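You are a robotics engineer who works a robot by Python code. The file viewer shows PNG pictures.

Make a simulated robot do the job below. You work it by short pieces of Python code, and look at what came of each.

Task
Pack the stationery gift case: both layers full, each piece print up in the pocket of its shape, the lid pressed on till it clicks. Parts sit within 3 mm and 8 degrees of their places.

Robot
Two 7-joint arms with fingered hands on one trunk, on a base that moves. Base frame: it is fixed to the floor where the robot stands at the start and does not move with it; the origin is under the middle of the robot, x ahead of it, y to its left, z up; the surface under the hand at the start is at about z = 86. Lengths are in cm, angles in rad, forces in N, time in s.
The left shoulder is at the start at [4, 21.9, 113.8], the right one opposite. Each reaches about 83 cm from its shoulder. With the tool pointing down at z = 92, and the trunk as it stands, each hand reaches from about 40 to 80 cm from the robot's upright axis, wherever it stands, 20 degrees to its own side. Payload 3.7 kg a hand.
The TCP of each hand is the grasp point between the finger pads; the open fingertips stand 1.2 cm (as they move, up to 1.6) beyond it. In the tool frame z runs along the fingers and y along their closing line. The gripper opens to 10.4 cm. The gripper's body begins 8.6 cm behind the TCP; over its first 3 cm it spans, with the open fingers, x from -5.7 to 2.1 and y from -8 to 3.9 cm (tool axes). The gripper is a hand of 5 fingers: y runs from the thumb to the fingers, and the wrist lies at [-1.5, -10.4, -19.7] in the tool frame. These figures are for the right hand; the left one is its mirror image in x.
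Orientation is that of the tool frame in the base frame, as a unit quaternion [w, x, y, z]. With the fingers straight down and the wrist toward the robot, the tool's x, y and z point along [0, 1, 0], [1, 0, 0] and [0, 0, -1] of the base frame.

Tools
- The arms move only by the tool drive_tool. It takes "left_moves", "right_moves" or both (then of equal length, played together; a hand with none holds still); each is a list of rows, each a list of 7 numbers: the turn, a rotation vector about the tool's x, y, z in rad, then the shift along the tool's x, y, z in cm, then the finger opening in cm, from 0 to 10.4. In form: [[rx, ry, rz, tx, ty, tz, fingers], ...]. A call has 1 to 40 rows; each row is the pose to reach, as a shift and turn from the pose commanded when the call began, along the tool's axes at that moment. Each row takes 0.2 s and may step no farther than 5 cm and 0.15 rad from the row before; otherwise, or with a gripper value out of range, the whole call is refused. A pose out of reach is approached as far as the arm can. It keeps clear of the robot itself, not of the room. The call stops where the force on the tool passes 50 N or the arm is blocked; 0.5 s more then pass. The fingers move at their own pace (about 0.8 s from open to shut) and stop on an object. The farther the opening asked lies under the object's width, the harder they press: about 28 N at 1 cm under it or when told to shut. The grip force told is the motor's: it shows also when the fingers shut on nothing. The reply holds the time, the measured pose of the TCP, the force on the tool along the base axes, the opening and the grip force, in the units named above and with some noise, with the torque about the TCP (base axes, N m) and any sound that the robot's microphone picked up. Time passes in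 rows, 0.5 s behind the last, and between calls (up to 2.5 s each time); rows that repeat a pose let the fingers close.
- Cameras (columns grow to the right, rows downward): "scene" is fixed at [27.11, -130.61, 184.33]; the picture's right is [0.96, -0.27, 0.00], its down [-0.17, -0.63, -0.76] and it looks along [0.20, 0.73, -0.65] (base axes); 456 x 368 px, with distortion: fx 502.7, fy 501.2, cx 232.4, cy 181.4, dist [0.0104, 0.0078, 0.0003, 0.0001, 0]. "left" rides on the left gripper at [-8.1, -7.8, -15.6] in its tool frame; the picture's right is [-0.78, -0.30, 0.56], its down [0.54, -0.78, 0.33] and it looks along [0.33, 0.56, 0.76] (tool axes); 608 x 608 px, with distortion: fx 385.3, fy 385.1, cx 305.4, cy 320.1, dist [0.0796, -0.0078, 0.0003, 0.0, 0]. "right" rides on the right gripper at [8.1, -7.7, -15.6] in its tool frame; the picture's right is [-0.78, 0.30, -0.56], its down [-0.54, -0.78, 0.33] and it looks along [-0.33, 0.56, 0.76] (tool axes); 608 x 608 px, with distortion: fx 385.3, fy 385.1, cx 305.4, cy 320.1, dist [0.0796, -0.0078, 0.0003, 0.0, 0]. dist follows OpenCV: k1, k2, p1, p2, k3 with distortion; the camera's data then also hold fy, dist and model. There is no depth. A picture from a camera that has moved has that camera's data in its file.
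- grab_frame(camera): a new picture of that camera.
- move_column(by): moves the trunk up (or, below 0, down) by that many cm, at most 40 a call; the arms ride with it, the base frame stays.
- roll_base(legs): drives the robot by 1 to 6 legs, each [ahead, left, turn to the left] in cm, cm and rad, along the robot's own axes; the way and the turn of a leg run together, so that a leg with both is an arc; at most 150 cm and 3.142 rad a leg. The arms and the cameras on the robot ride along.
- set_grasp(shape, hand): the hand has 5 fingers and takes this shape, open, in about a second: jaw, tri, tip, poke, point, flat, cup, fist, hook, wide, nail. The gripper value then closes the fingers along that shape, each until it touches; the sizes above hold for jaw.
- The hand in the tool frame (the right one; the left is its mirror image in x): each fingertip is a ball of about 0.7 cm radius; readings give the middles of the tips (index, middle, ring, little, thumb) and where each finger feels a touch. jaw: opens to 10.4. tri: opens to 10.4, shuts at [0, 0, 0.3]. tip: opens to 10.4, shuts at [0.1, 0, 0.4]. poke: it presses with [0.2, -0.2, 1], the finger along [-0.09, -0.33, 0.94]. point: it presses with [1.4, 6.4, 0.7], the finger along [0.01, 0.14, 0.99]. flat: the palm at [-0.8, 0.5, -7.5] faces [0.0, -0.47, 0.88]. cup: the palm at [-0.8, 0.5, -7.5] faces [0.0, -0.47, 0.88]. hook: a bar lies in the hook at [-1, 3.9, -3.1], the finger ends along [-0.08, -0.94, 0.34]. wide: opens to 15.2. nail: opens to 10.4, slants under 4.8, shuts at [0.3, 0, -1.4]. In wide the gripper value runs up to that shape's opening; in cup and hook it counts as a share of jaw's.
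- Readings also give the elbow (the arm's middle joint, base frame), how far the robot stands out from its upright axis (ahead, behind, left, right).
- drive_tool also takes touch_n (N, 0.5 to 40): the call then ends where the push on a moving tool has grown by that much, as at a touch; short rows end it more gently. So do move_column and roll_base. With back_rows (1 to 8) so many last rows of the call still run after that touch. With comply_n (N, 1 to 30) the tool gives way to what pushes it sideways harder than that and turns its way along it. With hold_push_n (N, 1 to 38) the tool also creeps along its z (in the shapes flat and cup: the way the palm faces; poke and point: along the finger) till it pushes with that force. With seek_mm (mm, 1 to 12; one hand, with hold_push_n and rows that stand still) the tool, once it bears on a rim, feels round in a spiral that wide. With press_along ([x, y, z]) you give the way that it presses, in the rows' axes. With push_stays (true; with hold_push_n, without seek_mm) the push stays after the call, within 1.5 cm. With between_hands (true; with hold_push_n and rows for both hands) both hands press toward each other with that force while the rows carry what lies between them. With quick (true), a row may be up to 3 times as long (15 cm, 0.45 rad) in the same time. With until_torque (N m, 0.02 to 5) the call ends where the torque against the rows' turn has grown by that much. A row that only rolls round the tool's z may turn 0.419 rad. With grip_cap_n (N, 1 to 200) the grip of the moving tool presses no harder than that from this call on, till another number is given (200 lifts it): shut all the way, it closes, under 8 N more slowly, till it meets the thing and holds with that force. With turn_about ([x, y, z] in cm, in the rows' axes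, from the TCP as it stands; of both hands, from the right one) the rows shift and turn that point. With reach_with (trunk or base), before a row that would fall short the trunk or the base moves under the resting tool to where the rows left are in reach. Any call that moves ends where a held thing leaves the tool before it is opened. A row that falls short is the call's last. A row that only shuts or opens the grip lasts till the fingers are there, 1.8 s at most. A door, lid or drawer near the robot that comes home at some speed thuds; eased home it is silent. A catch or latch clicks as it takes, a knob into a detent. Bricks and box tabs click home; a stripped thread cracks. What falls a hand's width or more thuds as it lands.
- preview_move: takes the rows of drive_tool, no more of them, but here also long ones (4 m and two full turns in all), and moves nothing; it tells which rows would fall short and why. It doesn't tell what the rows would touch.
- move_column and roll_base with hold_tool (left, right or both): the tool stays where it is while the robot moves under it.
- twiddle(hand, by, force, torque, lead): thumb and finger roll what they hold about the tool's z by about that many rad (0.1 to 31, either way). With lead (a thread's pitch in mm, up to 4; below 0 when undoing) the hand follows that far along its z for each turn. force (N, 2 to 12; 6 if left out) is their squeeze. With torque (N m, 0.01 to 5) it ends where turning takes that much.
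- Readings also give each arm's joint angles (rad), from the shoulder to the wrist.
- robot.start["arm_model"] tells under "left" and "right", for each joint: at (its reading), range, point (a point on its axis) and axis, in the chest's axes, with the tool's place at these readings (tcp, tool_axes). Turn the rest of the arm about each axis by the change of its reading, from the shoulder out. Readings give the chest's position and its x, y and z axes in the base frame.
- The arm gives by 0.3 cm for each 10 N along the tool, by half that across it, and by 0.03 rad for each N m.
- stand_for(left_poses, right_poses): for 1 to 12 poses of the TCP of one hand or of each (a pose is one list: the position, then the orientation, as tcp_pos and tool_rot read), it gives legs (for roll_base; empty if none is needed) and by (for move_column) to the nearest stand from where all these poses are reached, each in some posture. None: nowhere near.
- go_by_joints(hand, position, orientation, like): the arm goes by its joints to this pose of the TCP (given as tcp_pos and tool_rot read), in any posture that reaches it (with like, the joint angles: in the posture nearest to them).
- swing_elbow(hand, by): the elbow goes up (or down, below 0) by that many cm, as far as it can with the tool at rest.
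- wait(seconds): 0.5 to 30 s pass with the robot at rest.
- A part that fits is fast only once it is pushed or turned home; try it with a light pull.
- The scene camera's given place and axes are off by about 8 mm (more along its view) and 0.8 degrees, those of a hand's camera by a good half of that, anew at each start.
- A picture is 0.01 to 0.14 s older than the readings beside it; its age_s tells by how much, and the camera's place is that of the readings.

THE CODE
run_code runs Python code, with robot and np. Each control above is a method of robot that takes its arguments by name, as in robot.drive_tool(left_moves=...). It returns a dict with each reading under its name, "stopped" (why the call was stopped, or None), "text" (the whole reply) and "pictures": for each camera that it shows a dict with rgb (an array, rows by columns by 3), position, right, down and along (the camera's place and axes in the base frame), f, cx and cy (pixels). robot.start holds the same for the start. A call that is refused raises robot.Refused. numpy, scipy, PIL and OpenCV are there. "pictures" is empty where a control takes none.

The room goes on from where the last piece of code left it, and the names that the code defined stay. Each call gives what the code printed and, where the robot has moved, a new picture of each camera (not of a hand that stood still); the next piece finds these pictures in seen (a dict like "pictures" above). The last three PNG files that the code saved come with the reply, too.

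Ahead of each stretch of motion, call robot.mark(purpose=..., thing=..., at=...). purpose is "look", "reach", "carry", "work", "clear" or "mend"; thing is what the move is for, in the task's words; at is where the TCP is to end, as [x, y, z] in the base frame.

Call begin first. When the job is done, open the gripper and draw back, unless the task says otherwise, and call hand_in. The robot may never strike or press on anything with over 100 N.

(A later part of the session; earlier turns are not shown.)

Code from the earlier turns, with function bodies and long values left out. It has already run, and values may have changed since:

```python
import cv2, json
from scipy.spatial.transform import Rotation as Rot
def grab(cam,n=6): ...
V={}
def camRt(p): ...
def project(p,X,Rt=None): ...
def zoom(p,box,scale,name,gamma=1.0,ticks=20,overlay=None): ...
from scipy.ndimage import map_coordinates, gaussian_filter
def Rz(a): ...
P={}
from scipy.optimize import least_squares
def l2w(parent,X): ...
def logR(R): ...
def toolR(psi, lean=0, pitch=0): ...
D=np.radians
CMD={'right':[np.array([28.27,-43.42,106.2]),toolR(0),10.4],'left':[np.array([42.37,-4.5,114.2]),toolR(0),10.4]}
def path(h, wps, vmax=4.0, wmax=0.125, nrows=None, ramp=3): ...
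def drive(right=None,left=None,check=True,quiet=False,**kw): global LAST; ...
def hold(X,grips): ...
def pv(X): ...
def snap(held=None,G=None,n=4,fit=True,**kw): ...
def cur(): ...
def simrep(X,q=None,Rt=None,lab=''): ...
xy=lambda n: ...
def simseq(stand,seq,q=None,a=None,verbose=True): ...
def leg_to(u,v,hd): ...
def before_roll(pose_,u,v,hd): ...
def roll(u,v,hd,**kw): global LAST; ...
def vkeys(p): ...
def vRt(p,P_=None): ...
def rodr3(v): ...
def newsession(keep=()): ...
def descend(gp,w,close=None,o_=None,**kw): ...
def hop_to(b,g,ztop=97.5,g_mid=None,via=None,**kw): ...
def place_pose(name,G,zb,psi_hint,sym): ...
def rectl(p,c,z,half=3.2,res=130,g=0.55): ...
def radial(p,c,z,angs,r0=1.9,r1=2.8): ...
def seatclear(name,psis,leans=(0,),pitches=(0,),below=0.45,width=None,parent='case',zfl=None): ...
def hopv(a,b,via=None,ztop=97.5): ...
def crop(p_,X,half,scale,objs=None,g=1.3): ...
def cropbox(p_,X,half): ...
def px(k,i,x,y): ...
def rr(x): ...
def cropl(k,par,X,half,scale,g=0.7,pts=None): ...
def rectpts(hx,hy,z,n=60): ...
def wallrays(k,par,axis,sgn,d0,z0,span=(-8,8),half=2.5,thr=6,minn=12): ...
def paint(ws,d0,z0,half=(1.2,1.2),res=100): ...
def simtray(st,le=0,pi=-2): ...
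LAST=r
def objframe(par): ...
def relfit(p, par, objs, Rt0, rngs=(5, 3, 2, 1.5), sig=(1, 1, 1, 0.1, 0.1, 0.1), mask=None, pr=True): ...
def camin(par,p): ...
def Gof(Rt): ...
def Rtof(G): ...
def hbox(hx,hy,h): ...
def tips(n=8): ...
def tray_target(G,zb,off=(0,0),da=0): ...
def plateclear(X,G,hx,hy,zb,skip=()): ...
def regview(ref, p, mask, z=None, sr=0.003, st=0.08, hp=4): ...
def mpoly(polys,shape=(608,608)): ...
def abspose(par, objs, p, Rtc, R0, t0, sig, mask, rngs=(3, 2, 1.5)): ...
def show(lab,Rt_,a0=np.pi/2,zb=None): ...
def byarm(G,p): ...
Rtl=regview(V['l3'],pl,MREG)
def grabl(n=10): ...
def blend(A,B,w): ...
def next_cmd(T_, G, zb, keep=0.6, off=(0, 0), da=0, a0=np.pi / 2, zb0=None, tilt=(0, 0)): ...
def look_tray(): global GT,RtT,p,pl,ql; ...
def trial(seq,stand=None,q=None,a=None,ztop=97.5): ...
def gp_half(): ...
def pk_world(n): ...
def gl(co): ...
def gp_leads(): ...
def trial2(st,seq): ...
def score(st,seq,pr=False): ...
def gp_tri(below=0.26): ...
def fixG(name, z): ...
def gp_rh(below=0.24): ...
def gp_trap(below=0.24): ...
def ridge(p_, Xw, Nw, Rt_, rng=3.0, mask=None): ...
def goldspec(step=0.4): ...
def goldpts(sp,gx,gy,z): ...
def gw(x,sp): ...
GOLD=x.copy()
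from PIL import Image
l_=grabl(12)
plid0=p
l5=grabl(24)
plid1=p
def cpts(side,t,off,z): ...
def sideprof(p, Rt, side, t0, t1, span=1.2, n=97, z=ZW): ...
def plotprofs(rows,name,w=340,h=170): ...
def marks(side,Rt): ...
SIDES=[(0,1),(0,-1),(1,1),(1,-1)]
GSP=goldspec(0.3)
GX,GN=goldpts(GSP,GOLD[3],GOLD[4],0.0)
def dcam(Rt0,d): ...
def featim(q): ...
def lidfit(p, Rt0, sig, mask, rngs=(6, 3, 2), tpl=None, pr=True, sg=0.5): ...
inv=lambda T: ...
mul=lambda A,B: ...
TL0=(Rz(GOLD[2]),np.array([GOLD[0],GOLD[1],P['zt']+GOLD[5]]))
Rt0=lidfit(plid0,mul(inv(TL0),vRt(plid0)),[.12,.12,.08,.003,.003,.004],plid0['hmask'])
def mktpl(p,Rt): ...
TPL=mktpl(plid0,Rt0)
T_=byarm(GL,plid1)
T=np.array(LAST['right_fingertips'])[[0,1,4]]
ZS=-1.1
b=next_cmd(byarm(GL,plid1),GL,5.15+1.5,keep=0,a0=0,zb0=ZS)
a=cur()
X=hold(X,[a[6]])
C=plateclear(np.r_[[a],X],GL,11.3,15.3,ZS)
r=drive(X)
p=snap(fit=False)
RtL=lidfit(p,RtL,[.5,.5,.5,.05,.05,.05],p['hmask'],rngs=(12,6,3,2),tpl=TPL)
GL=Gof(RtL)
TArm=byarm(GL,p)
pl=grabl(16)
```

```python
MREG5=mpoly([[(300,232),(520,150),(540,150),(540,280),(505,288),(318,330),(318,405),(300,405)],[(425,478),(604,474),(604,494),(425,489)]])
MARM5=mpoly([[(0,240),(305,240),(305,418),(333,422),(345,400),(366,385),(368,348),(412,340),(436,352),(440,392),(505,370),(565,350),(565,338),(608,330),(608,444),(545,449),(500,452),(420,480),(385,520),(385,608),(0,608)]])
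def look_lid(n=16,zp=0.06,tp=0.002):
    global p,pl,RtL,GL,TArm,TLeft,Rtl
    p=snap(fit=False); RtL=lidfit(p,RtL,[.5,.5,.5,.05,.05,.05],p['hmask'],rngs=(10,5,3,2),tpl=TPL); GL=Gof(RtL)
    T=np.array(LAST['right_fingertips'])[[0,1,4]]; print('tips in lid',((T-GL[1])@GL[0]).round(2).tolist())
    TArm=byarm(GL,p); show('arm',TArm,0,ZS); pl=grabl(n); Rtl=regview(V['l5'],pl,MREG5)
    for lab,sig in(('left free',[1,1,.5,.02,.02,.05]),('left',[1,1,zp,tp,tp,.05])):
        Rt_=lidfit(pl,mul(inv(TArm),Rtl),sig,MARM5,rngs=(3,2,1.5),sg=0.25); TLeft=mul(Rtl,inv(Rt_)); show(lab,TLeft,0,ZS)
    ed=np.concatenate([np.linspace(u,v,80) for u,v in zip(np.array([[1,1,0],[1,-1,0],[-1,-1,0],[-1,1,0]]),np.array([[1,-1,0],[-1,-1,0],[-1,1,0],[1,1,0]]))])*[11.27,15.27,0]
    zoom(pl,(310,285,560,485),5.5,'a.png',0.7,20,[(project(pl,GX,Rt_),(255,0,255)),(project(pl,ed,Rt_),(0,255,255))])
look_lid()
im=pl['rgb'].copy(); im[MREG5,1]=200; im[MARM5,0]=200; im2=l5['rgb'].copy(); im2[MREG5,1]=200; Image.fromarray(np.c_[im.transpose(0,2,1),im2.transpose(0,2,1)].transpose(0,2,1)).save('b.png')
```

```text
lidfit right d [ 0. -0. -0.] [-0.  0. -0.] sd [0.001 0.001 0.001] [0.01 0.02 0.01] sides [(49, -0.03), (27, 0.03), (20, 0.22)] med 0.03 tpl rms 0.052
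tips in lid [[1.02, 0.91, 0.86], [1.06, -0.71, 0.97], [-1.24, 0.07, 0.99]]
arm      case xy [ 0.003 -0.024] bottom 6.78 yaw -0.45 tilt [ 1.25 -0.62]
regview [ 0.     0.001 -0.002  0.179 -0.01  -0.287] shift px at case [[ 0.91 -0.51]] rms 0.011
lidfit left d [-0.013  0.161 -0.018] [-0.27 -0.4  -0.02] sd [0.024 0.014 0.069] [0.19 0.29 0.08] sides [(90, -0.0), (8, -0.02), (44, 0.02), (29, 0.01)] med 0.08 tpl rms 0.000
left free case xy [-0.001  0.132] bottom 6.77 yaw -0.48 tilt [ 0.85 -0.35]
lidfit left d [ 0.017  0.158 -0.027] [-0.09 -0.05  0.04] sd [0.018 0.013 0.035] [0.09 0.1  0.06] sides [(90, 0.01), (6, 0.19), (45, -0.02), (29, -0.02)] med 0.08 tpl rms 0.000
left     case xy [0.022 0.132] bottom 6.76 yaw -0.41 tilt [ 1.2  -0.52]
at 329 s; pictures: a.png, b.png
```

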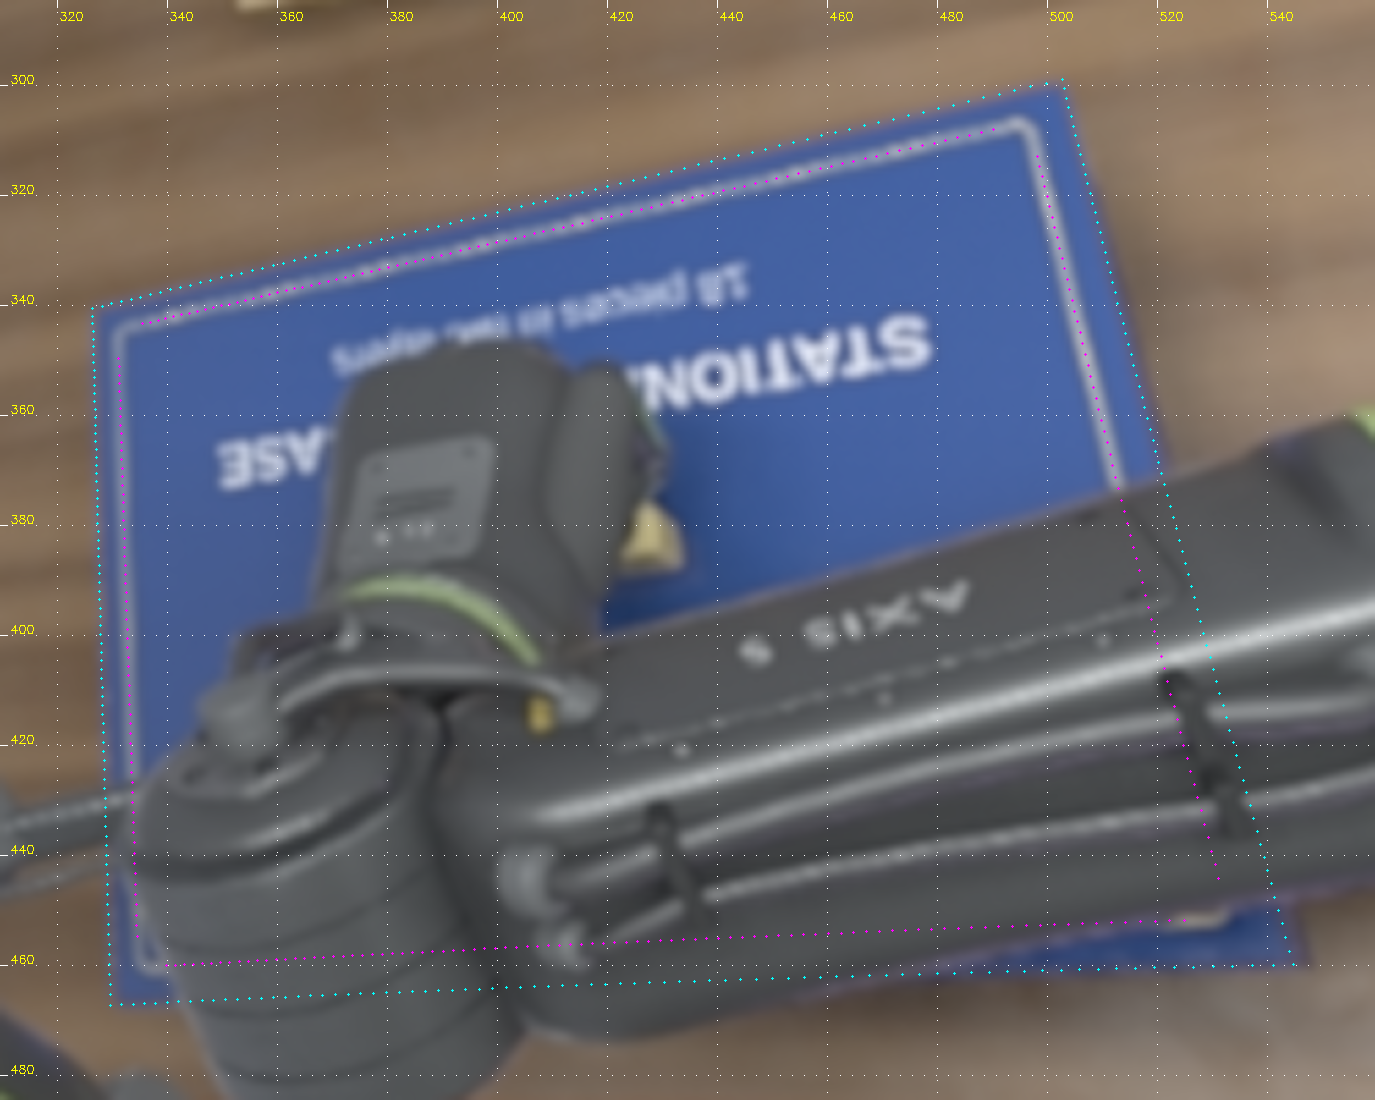

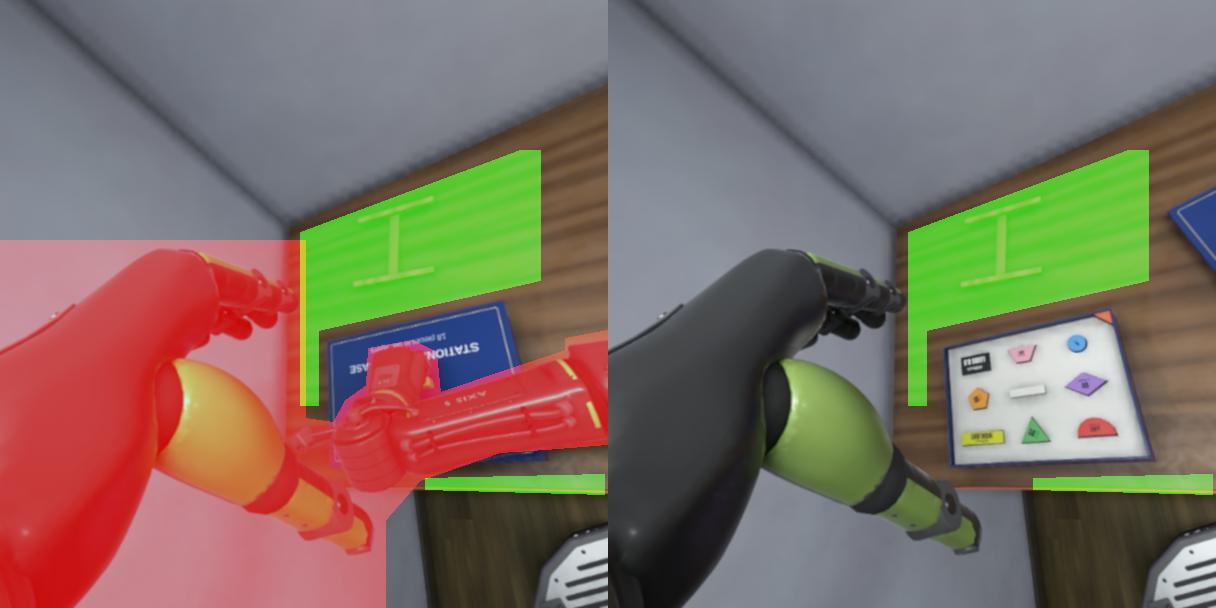

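```python
def regview2(ref,Rtref,p,regs,sr=0.004,st=0.3,hp=4,pr=True):
    R0,t0=Rtref; Rn0,tn0=camRt(ref); Rn1,tn1=camRt(p); Ri=Rn1@Rn0.T@R0; ti=t0+(tn1-tn0)
    def ft(q):
        g=np.log(q['img']+8); return gaussian_filter(g,(0.8,0.8,0))-gaussian_filter(g,(hp,hp,0))
    Fa,Fb=ft(ref),ft(p); G_=np.sqrt((np.gradient(Fa,axis=0)**2+np.gradient(Fa,axis=1)**2).sum(-1)); K=np.array([[ref['f'],0,ref['cx']],[0,ref['fy'],ref['cy']],[0,0,1]]); Xs=[];As=[];ids=[]
    for i,(mask,z) in enumerate(regs):
        vv,uu=np.nonzero(mask); gm=G_[vv,uu]; k=gm>np.percentile(gm,55); vv,uu=vv[k],uu[k]
        n=cv2.undistortPoints(np.c_[uu,vv].astype(np.float64)[:,None],K,np.array(ref['dist']))[:,0]; d=np.c_[n,np.ones(len(n))]@R0.T
        Xs.append(t0+d*((P['zt']+z-t0[2])/d[:,2])[:,None]); As.append(Fa[vv,uu]); ids+=[i]*len(vv)
    X=np.concatenate(Xs); A=np.concatenate(As); ids=np.array(ids); cam=lambda x:(Ri@Rot.from_rotvec(x[:3]).as_matrix(),ti+x[3:6])
    def f(x):
        u=project(p,X,cam(x)); B=np.stack([map_coordinates(Fb[...,c],[u[:,1],u[:,0]],order=3,prefilter=False,mode='nearest') for c in range(3)],1); return np.r_[((B-A)/0.01).ravel()*0.2,x/np.r_[[sr]*3,[st]*3]]
    from scipy.ndimage import spline_filter
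    Fb=np.stack([spline_filter(Fb[...,c],3) for c in range(3)],-1)
    s=least_squares(f,np.zeros(6),x_scale=np.r_[[.002]*3,[.1]*3],loss='soft_l1',f_scale=0.3); c=l2w('case',[[0,0,5]]); e=s.fun[:-6].reshape(-1,3)
    if pr: print('reg',s.x.round(4),'shift px at case',(project(p,c,cam(s.x))-project(ref,c,(R0,t0))).round(2),'by readings',(project(p,c,cam(np.zeros(6)))-project(ref,c,(R0,t0))).round(2),'rms',[round(float(np.sqrt(np.mean(e[ids==i]**2))*0.05),3) for i in range(len(regs))])
    return cam(s.x)
mH=mpoly([[(345,190),(445,190),(445,280),(345,295)]]); mT=MREG5&~mH
mL=mpoly([[(278,325),(300,325),(300,410),(278,410)]]); mF=mpoly([[(400,500),(520,502),(520,604),(420,604)]])
mC=mpoly([[(328,335),(350,332),(350,372),(328,372)],[(445,312),(510,298),(520,340),(445,346)],[(335,436),(550,428),(552,470),(335,474)]])
for lab,rg in(('table',[(mT,0),(mH,1.2)]),('table+left edge',[(mT,0),(mH,1.2),(mL,0)]),('+floor',[(mT,0),(mH,1.2),(mL,0),(mF,-84)]),('case only',[(mC,4.5)])):
    print(lab); regview2(l5,vRt(l5),l_,rg)
    if 'case' not in lab: regview2(l5,vRt(l5),pl,rg)
print(l5['position'],pl['position'],l_['position'])
```

```text
table
reg [ 0.001 -0.002 -0.001  0.085 -0.182 -0.088] shift px at case [[ 0.57 -0.43]] by readings [[ 0.97 -1.91]] rms [0.019, 0.011]
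reg [-0.001 -0.001 -0.001  0.226 -0.231 -0.247] shift px at case [[ 0.71 -0.41]] by readings [[ 1.81 -1.55]] rms [0.008, 0.012]
table+left edge
reg [ 0.001 -0.001 -0.001  0.086 -0.176 -0.088] shift px at case [[ 0.57 -0.43]] by readings [[ 0.97 -1.91]] rms [0.019, 0.011, 0.023]
reg [-0.001 -0.001 -0.001  0.226 -0.221 -0.247] shift px at case [[ 0.72 -0.41]] by readings [[ 1.81 -1.55]] rms [0.008, 0.012, 0.015]
+floor
reg [ 0.002 -0.001 -0.001  0.077 -0.144 -0.094] shift px at case [[ 0.59 -0.44]] by readings [[ 0.97 -1.91]] rms [0.019, 0.011, 0.023, 0.005]
reg [-0.001 -0.001 -0.001  0.216 -0.22  -0.256] shift px at case [[ 0.71 -0.42]] by readings [[ 1.81 -1.55]] rms [0.008, 0.012, 0.015, 0.007]
case only
reg [ 0.005 -0.001 -0.003 -0.149 -0.02  -0.165] shift px at case [[ 0.67 -0.51]] by readings [[ 0.97 -1.91]] rms [0.044]
[ 38.29 -18.62 153.69] [ 38.05 -18.18 153.94] [ 38.17 -18.29 153.79]
at 329 s; pictures: none, as the robot has not moved
```

```python
REG5=[(mT,0),(mH,1.2),(mL,0),(mF,-84)]
def look_lid(n=16,zp=0.06,tp=0.002,pic=True):
    global p,pl,RtL,GL,TArm,TLeft,Rtl
    p=snap(fit=False); RtL=lidfit(p,RtL,[.5,.5,.5,.05,.05,.05],p['hmask'],rngs=(10,5,3,2),tpl=TPL); GL=Gof(RtL)
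    T=np.array(LAST['right_fingertips'])[[0,1,4]]; print('tips in lid',((T-GL[1])@GL[0]).round(2).tolist())
    TArm=byarm(GL,p); show('arm',TArm,0,ZS); pl=grabl(n); Rtl=regview2(l5,vRt(l5),pl,REG5)
    for lab,sig in(('left free',[1,1,.5,.02,.02,.05]),('left',[1,1,zp,tp,tp,.05])):
        Rt_=lidfit(pl,mul(inv(TArm),Rtl),sig,MARM5,rngs=(3,2,1.5),sg=0.25,pr=lab=='left'); TLeft=mul(Rtl,inv(Rt_)); show(lab,TLeft,0,ZS)
    ed=np.concatenate([np.linspace(u,v,80) for u,v in zip(np.array([[1,1,0],[1,-1,0],[-1,-1,0],[-1,1,0]]),np.array([[1,-1,0],[-1,-1,0],[-1,1,0],[1,1,0]]))])*[11.27,15.27,0]
    if pic: zoom(pl,(310,285,560,485),4,'a.png',0.7,20,[(project(pl,GX,Rt_),(255,0,255)),(project(pl,ed,Rt_),(0,255,255))])
    return blend(TLeft,TArm,0.15)
T_=look_lid(pic=False); a=cur()
b=next_cmd(T_,GL,5.15+0.5,keep=0.8,a0=0,zb0=ZS)
X=path('right',[(np.r_[b[:2],(a[2]+b[2])/2],b[3:6],None),(b[:3],b[3:6],None)],nrows=4,ramp=2); X=hold(X,[a[6]])
assert np.linalg.norm(b[:2]-a[:2])<0.4
r=drive(X,check=False,touch_n=4); T_=look_lid()
```

```text
lidfit right d [ 0.  0. -0.] [ 0. -0.  0.] sd [0.001 0.001 0.001] [0.01 0.02 0.01] sides [(49, -0.03), (27, 0.03), (20, 0.22)] med 0.03 tpl rms 0.052
tips in lid [[1.02, 0.91, 0.86], [1.06, -0.71, 0.97], [-1.24, 0.07, 0.99]]
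arm      case xy [ 0.003 -0.024] bottom 6.78 yaw -0.45 tilt [ 1.25 -0.62]
reg [-0.001 -0.001 -0.001  0.214 -0.219 -0.257] shift px at case [[ 0.71 -0.42]] by readings [[ 1.81 -1.55]] rms [0.008, 0.012, 0.015, 0.007]
left free case xy [-0.002  0.078] bottom 6.82 yaw -0.43 tilt [ 0.91 -0.47]
lidfit left d [0.017 0.107 0.015] [-0.03 -0.05  0.06] sd [0.018 0.013 0.035] [0.09 0.1  0.06] sides [(90, 0.01), (6, 0.13), (45, 0.01), (29, 0.01)] med 0.08 tpl rms 0.000
left     case xy [0.022 0.082] bottom 6.80 yaw -0.39 tilt [ 1.2  -0.59]
cmd-actual [-0.025 -0.022  0.032] [ 0.02  0.11 -0.04] step [-0.072 -0.02  -1.155] [ 0.4  -0.61 -1.2 ]
right t 330.0 tcp [57.85 -2.79 94.26] ang [-13.49  -0.23  -2.88] cmd-meas [-0.15 -0.06 -0.03] F [0.1, 0.2, -1.9] T [0.02, -0.01, -0.02] w 0.89 gf 21.7 stop None
    right_touch: [[0.83, 0.77, 0.27], [-0.84, 0.69, 0.25], -, -, [-0.04, -0.73, 0.14]]
    right joints allow a turn about the tool's z of: [1.047, -2.793]
lidfit right d [-0.  0. -0.] [0.01 0.01 0.03] sd [0.001 0.001 0.001] [0.01 0.02 0.01] sides [(49, -0.03), (27, 0.03), (20, 0.15)] med 0.04 tpl rms 0.059
tips in lid [[1.02, 0.9, 0.86], [1.06, -0.71, 0.97], [-1.24, 0.08, 0.99]]
arm      case xy [0.036 0.049] bottom 5.66 yaw -0.09 tilt [ 0.23 -0.13]
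reg [-0.001 -0.001 -0.001  0.213 -0.251 -0.251] shift px at case [[ 0.63 -0.44]] by readings [[ 1.81 -1.57]] rms [0.009, 0.012, 0.015, 0.006]
left free case xy [ 0.065 -0.001] bottom 5.64 yaw -0.01 tilt [ 0.4  -0.17]
lidfit left d [ 0.013 -0.053 -0.011] [-0.02  0.01  0.06] sd [0.021 0.013 0.041] [0.1  0.11 0.07] sides [(90, -0.01), (39, 0.01), (28, -0.01)] med 0.07 tpl rms 0.000
left     case xy [ 0.049 -0.004] bottom 5.65 yaw -0.03 tilt [ 0.24 -0.11]
at 330 s; pictures: scene, right, a.png
```

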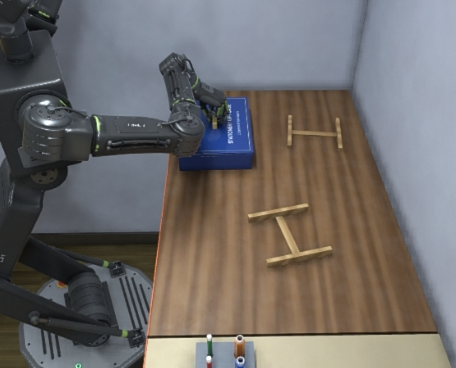

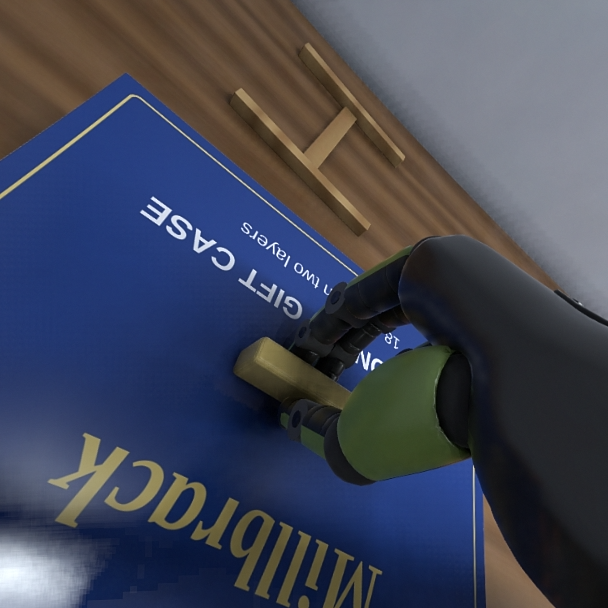

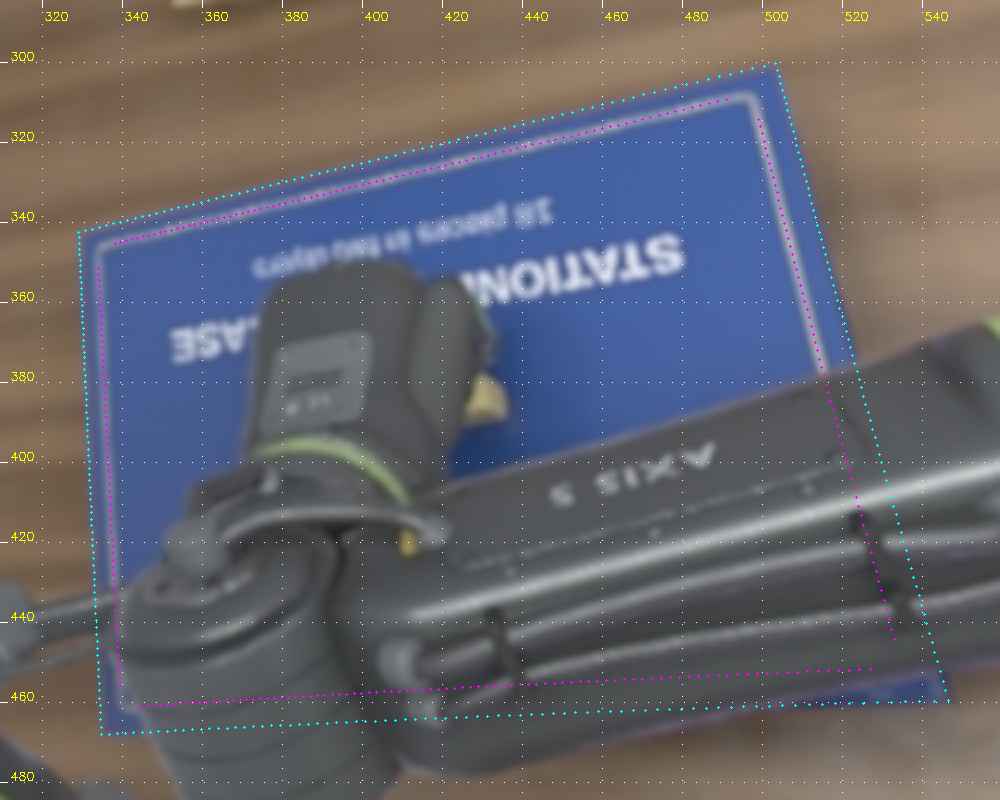

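```python
a=cur(); b=next_cmd(T_,GL,4.15,keep=1.0,a0=0,zb0=ZS)
zs=np.linspace(a[2],b[2],9)[1:]; X=np.array([np.r_[a[:2]+(b[:2]-a[:2])*min(1,(i+1)/2),z,a[3:6]+(b[3:6]-a[3:6])*min(1,(i+1)/2),a[6]] for i,z in enumerate(zs)])
X=hold(X,[a[6],a[6]])
r=drive(X,check=False,touch_n=3); T_=look_lid()
```

```text
cmd-actual [-0.076 -0.003  0.02 ] [ 0.09 -0.02 -0.26] step [-0.055  0.014 -1.505] [ 0.04 -0.12 -0.24]
right t 332.2 tcp [57.72 -2.94 93.11] ang [-13.49  -0.28  -3.13] cmd-meas [-0.01  0.08  0.03] F [1.4, 1.2, -1.4] T [-0.02, 0.01, 0.04] w 0.89 gf 22.4 stop stopped in row 8 (right hand): the force on the tool changed by as much as was asked; the commanded pose now lies on the row's line, as far along as the tool got
    right_touch: [[0.75, 0.65, 0.39], [-0.82, 0.8, 0.36], -, -, [0.02, -0.62, 0.22]]
    right joints allow a turn about the tool's z of: [1.047, -2.793]
    stopped in row 8 (right hand): the force on the tool changed by as much as was asked; the commanded pose now lies on the row's line, as far along as the tool got
lidfit right d [0.002 0.002 0.001] [-0.08  0.2  -0.01] sd [0.001 0.001 0.001] [0.01 0.02 0.01] sides [(49, -0.02), (27, 0.03), (19, 0.09)] med 0.04 tpl rms 0.060
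tips in lid [[1.01, 0.9, 0.86], [1.05, -0.72, 0.97], [-1.24, 0.07, 0.98]]
arm      case xy [-0.052  0.062] bottom 4.70 yaw -0.14 tilt [0.05 0.07]
reg [-0.001 -0.001 -0.001  0.221 -0.242 -0.262] shift px at case [[ 0.65 -0.35]] by readings [[ 1.82 -1.59]] rms [0.01, 0.011, 0.013, 0.007]
left free case xy [ 0.014 -0.031] bottom 4.55 yaw -0.08 tilt [-0.25  0.04]
lidfit left d [ 0.046 -0.104 -0.06 ] [-0.06 -0.    0.03] sd [0.021 0.014 0.042] [0.1  0.11 0.07] sides [(90, -0.0), (35, -0.05), (27, -0.05)] med 0.07 tpl rms 0.000
left     case xy [-0.006 -0.043] bottom 4.64 yaw -0.10 tilt [0.05 0.13]
at 332 s; pictures: scene, right, a.png
```

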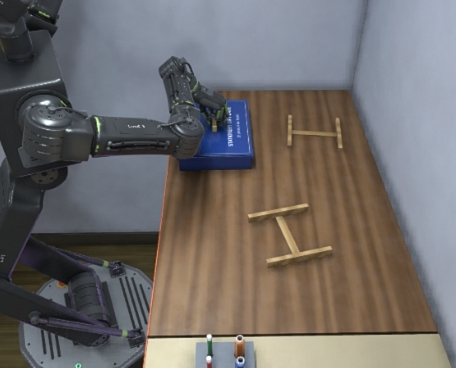

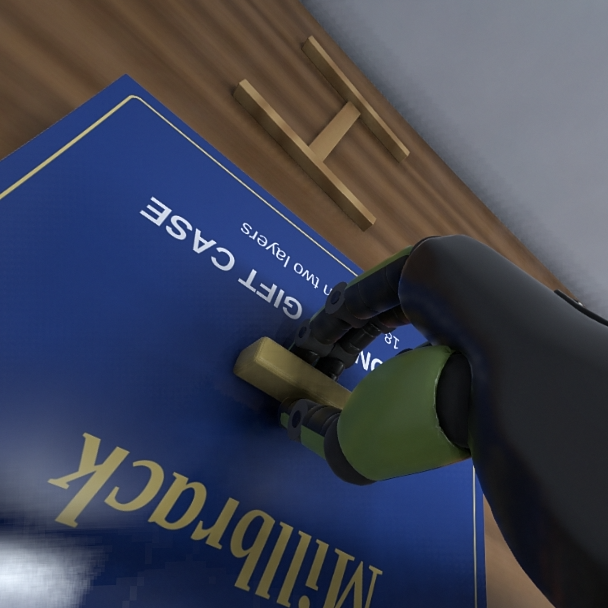

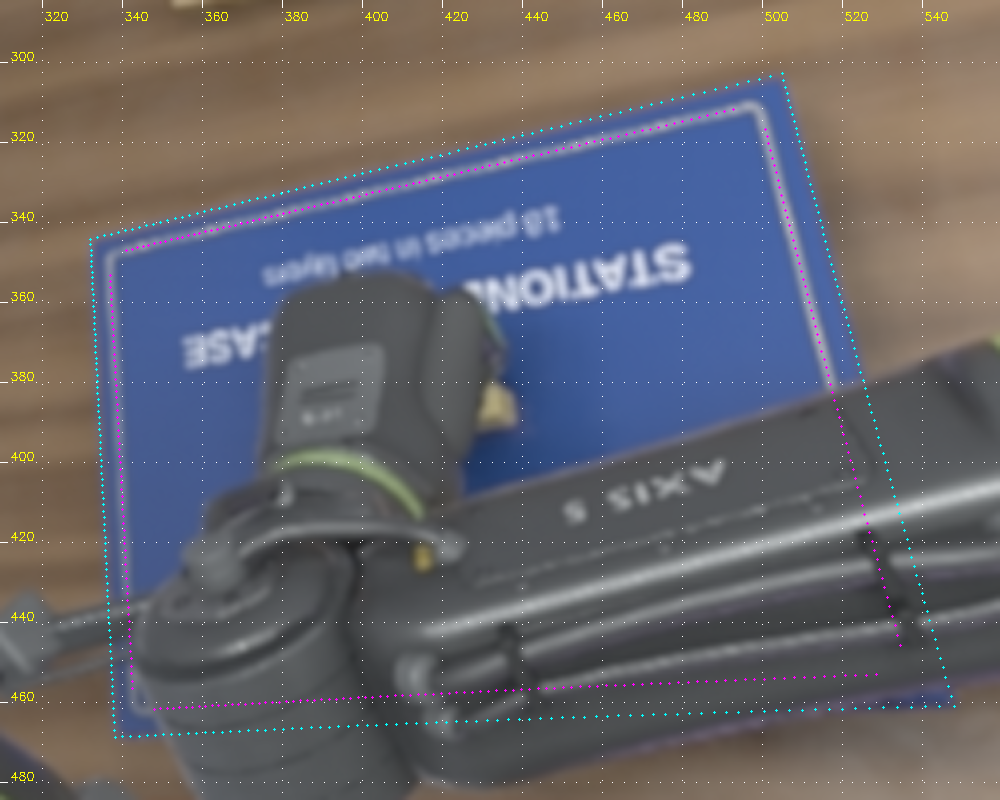

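```python
a=cur(); robot.mark(purpose='work',thing='lid',at=[a[0],a[1],a[2]-0.4])
X=np.array([a]*8); dn=(toolR(*a[3:6]).T@np.array([0,0,-1.])).round(4).tolist()
r=drive(X,check=False,hold_push_n=22,press_along=dn); print(r['text'].split('chest axes')[1][-600:]); print(cur().round(3)); T_=look_lid()
```

```text
right t 333.9 tcp [57.75 -2.88 92.95] ang [-13.64   0.1   -3.58] cmd-meas [-0.04  0.03 -1.11] F [-1.1, -3.3, 19.2] T [0.05, 0.12, -0.01] w 1.03 gf 22.1 stop None
    right_mean force: [-0.8, -1.98, 16.07]
    right_touch: [[0.72, 0.78, 0.22], [-0.73, 0.75, 0.33], -, -, [0.15, -0.86, 0.4]]
    right joints allow a turn about the tool's z of: [1.047, -2.793]
: [[0.9943, 0.1065, 0.0001], [-0.1065, 0.9943, 0.0001], [-0.0001, -0.0001, 1.0]]
[57.707 -2.854 91.836 -0.232 -0.007 -0.056  0.1  ]
lidfit right d [-0.006 -0.019  0.141] [-0.48  0.34  0.03] sd [0.001 0.001 0.001] [0.01 0.02 0.01] sides [(49, -0.02), (27, 0.03), (17, 0.03)] med 0.03 tpl rms 0.061
tips in lid [[1.03, 0.88, 0.86], [1.03, -0.6, 0.85], [-1.24, 0.08, 0.83]]
arm      case xy [-0.026 -0.003] bottom 4.66 yaw -0.12 tilt [-0.05  0.01]
reg [-0.001 -0.001 -0.003  0.171  0.051 -0.059] shift px at case [[ 0.12 -0.71]] by readings [[-0.71 -1.6 ]] rms [0.011, 0.01, 0.012, 0.006]
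left free case xy [0.038 0.003] bottom 4.51 yaw -0.03 tilt [-0.13 -0.02]
lidfit left d [ 0.033 -0.006 -0.069] [-0.07  0.01  0.05] sd [0.021 0.014 0.042] [0.1  0.11 0.07] sides [(90, 0.0), (36, -0.07), (27, -0.05)] med 0.07 tpl rms 0.000
left     case xy [ 0.007 -0.01 ] bottom 4.59 yaw -0.07 tilt [-0.04  0.09]
at 334 s; pictures: scene, a.png
```

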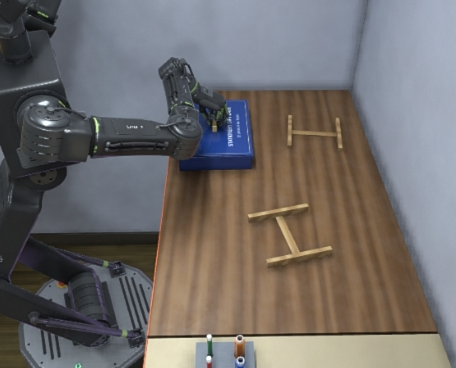

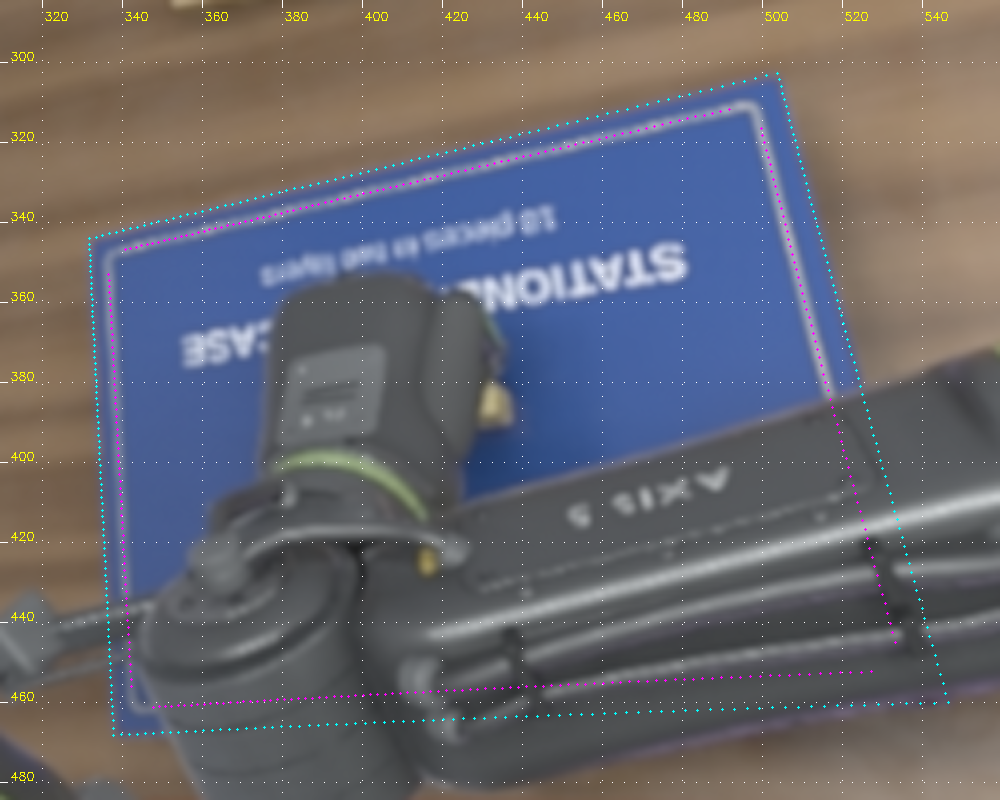

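```python
a=cur(); X=np.array([a]*8)
r=drive(X,check=False,hold_push_n=34,press_along=dn); print([ (k,r[k]) for k in r if 'sound' in k or 'heard' in k]); print(cur().round(3)); T_=look_lid()
```

```text
right t 335.7 tcp [57.79 -2.78 92.8 ] ang [-13.64   0.35  -3.63] cmd-meas [-0.08 -0.07 -1.84] F [-1.9, -5.1, 31.4] T [0.08, 0.22, -0.05] w 1.07 gf 22.2 stop None
    right_mean force: [-1.35, -3.78, 30.1]
    right_touch: [[0.8, 0.62, 0.28], [-0.73, 0.65, 0.31], -, -, [0.08, -1.03, 0.53]]
    right joints allow a turn about the tool's z of: [1.047, -2.793]
    heard: snap
[('heard', 'snap')]
[57.707 -2.849 90.957 -0.232 -0.007 -0.056  0.1  ]
lidfit right d [ 0.03  -0.023  0.036] [-0.34  0.17 -0.02] sd [0.001 0.001 0.001] [0.01 0.02 0.01] sides [(49, -0.01), (27, 0.03), (17, 0.07)] med 0.03 tpl rms 0.062
tips in lid [[0.99, 0.9, 0.83], [1.0, -0.58, 0.82], [-1.18, 0.1, 0.79]]
arm      case xy [-0.018  0.067] bottom 4.51 yaw -0.04 tilt [-0.16 -0.02]
reg [ 0.001  0.    -0.002  0.078 -0.107 -0.094] shift px at case [[-0.12 -1.09]] by readings [[ 0.65 -2.31]] rms [0.013, 0.008, 0.015, 0.006]
left free case xy [0.083 0.02 ] bottom 4.38 yaw -0.03 tilt [-0.27 -0.06]
lidfit left d [ 0.075 -0.057 -0.054] [-0.06  0.   -0.02] sd [0.021 0.014 0.042] [0.1  0.11 0.07] sides [(90, -0.0), (36, -0.05), (28, -0.04)] med 0.08 tpl rms 0.000
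left     case xy [0.058 0.009] bottom 4.45 yaw -0.06 tilt [-0.16  0.03]
at 336 s; pictures: scene, a.png
```

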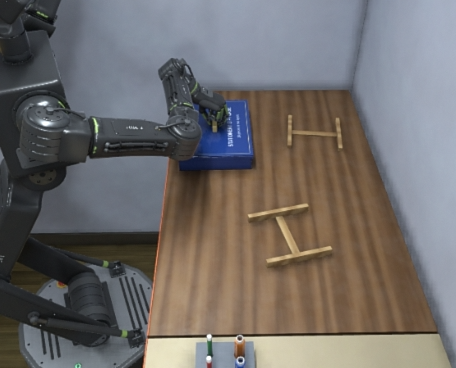

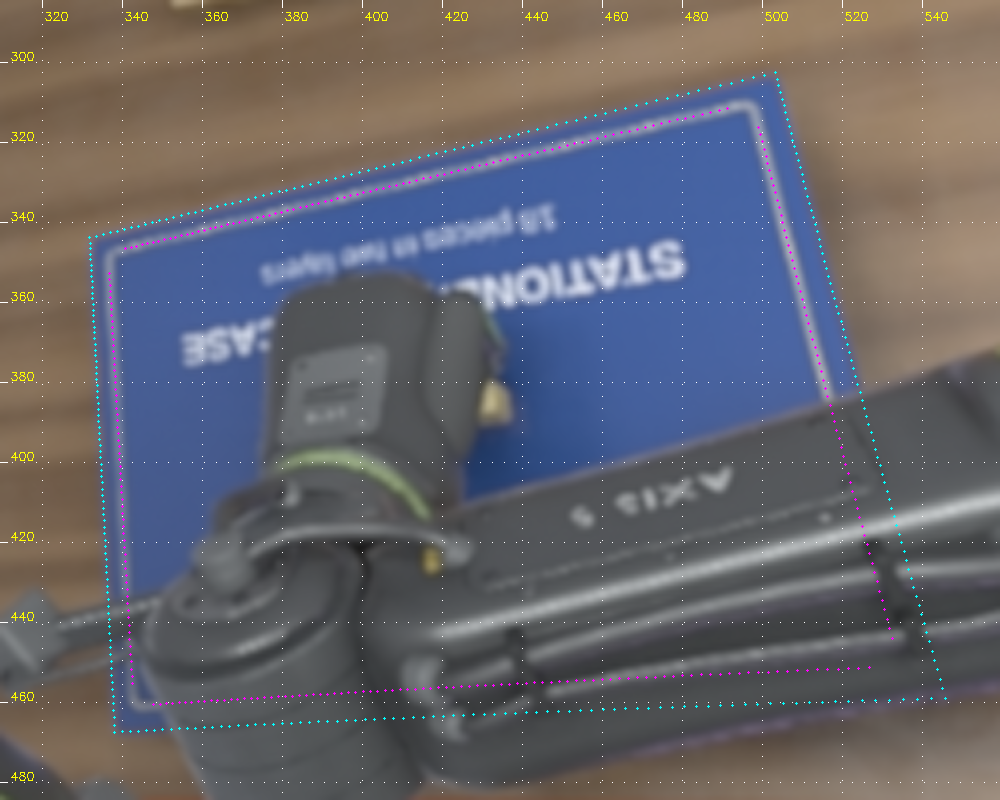

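```python
a=cur(); robot.mark(purpose='work',thing='lid',at=[a[0],a[1],93.0])
X=np.array([np.r_[a[:2],z,a[3:]] for z in(91.5,92.1,92.6,92.95,93.15,93.25,93.25,93.25,93.25)])
r=drive(X,check=False); print([ (k,r[k]) for k in r if 'heard' in k]); T_=look_lid()
```

```text
right t 337.6 tcp [57.86 -2.82 93.02] ang [-13.5   -0.35  -3.22] cmd-meas [-0.15 -0.03  0.23] F [0.8, 1.4, -6.8] T [-0.01, -0.05, 0.0] w 1.02 gf 21.7 stop None
    right_mean force: [1.85, 0.95, -6.63]
    right_touch: [[0.77, 0.72, 0.31], [-0.7, 0.7, 0.36], -, -, [-0.05, -0.67, 0.21]]
    right joints allow a turn about the tool's z of: [1.047, -2.793]
[]
lidfit right d [-0.014  0.063 -0.175] [ 0.89 -0.5  -0.02] sd [0.001 0.001 0.001] [0.01 0.02 0.01] sides [(49, -0.03), (27, 0.01), (20, -0.0)] med 0.03 tpl rms 0.060
tips in lid [[1.01, 0.85, 0.98], [1.09, -0.59, 0.83], [-1.28, 0.0, 1.04]]
arm      case xy [-0.048  0.029] bottom 4.59 yaw -0.11 tilt [-0.05 -0.01]
reg [ 0.001  0.    -0.002  0.005 -0.021 -0.071] shift px at case [[ 0.83 -0.31]] by readings [[ 1.3  -0.95]] rms [0.01, 0.011, 0.018, 0.006]
left free case xy [ 0.061 -0.007] bottom 4.48 yaw -0.07 tilt [0.27 0.05]
lidfit left d [ 0.08  -0.045 -0.071] [-0.09  0.03  0.03] sd [0.021 0.014 0.042] [0.1  0.11 0.07] sides [(90, 0.0), (35, -0.06), (27, -0.05)] med 0.08 tpl rms 0.000
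left     case xy [ 0.032 -0.018] bottom 4.52 yaw -0.08 tilt [-0.02  0.08]
at 338 s; pictures: scene, left, a.png
```

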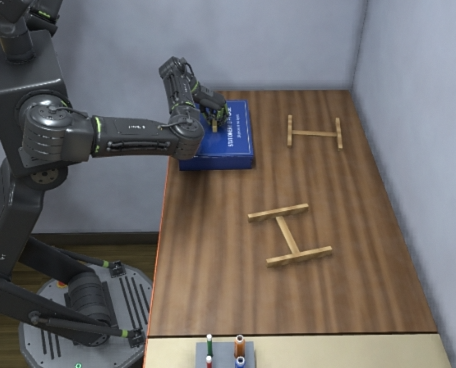

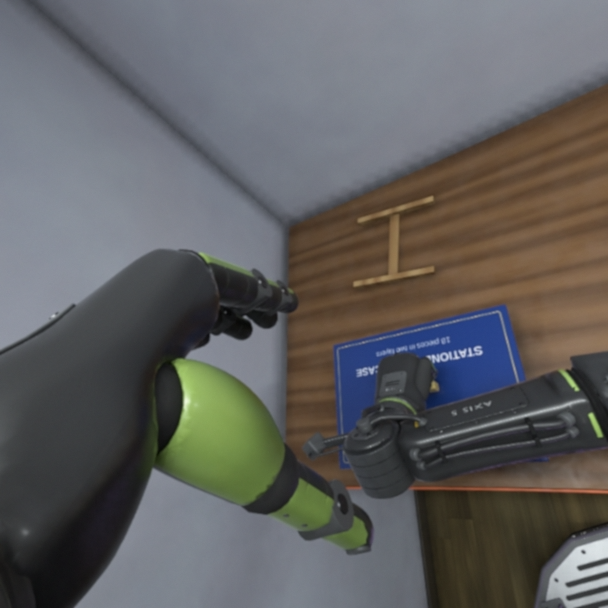

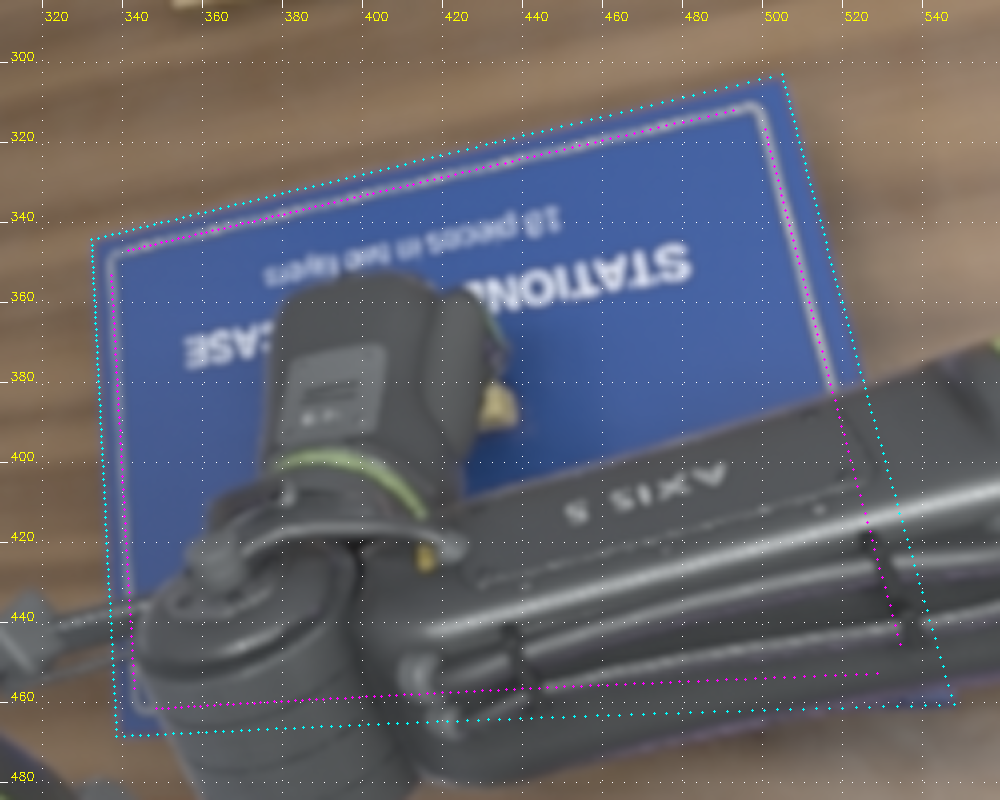

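```python
a=cur(); end=np.array([55,-27,108.]); robot.mark(purpose='clear',thing='lid',at=end.tolist())
X0=np.array([np.r_[a[:2],z,a[3:6],g] for z,g in((93.0,a[6]),(92.95,a[6]),(92.95,3.6),(93.0,3.6),(93.1,3.6))])
sv=[CMD['right'][0].copy(),CMD['right'][1].copy(),CMD['right'][2]]; CMD['right']=[X0[-1,:3].copy(),sv[1],3.6]
X1=path('right',[(np.r_[a[:2],106],a[3:6],4.5),(end,np.array([D(-8),0,0]),10.4)],vmax=3.5,ramp=4); CMD['right']=sv
X=np.r_[X0,X1]; print(X[:,[0,1,2,6]].round(2)); simrep(np.r_[[a],X])
r=drive(X); print([ (k,r[k]) for k in r if 'heard' in k])
pl=grabl(20); s6=grab('scene',16); Rtl=regview2(l5,vRt(l5),pl,REG5)
Rt_=lidfit(pl,mul(inv(TLeft),Rtl),[1,1,.5,.02,.02,.05],l5['mask'],rngs=(3,2,1.5),sg=0.25); show('final',mul(Rtl,inv(Rt_)),0,ZS)
zoom(pl,(300,270,590,500),4,'a.png',0.7,0); zoom(s6,(160,80,290,190),9,'b.png',0.7,0); zoom(s6,(0,0,456,368),3,'c.png',0.9,0);
```

```text
[[ 57.71  -2.85  93.     0.1 ]
 [ 57.71  -2.85  92.95   0.1 ]
 [ 57.71  -2.85  92.95   3.6 ]
 [ 57.71  -2.85  93.     3.6 ]
 [ 57.71  -2.85  93.1    3.6 ]
 [ 57.7   -2.87  93.84   3.66]
 [ 57.69  -3.04  95.31   3.8 ]
 [ 57.62  -3.65  97.44   4.09]
 [ 57.45  -5.12  99.99   4.62]
 [ 57.19  -7.48 102.31   5.35]
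 [ 56.87 -10.28 104.06   6.14]
 [ 56.53 -13.32 105.36   6.95]
 [ 56.18 -16.49 106.33   7.78]
 [ 55.82 -19.72 107.05   8.6 ]
 [ 55.49 -22.62 107.52   9.32]
 [ 55.25 -24.81 107.79   9.86]
 [ 55.08 -26.27 107.94  10.22]
 [ 55.   -27.   108.    10.4 ]]
 end q [ 1.53  0.82 -1.26  2.14  1.03 -1.77  1.42] elbow [ 39. -55. 120.] lowest [ 43. -31. 110.] margin 0.10 j6 row 11 q2max 0.82 err 0.00
right t 343.1 tcp [ 54.87 -26.98 108.05] ang [-8.19  0.    0.  ] cmd-meas [ 0.13 -0.02 -0.05] F [-0.1, 0.3, 0.6] T [-0.03, -0.03, 0.01] w 9.42 gf 0.0 stop None
    right joints allow a turn about the tool's z of: [2.094, -4.014]
[]
reg [ 0.001 -0.002 -0.001  0.081  0.004  0.054] shift px at case [[ 0.05 -0.07]] by readings [[-1.01 -1.23]] rms [0.006, 0.005, 0.007, 0.004]
lidfit left d [-0.045 -0.005  0.072] [-0.21 -0.2  -0.04] sd [0.009 0.011 0.047] [0.13 0.18 0.04] sides [(90, 0.02), (90, 0.01), (63, -0.02), (50, -0.01)] med 0.11 tpl rms 0.000
final    case xy [-0.01  -0.027] bottom 4.59 yaw -0.12 tilt [-0.22  0.29]
at 353 s; pictures: scene, right, a.png, b.png, c.png
```

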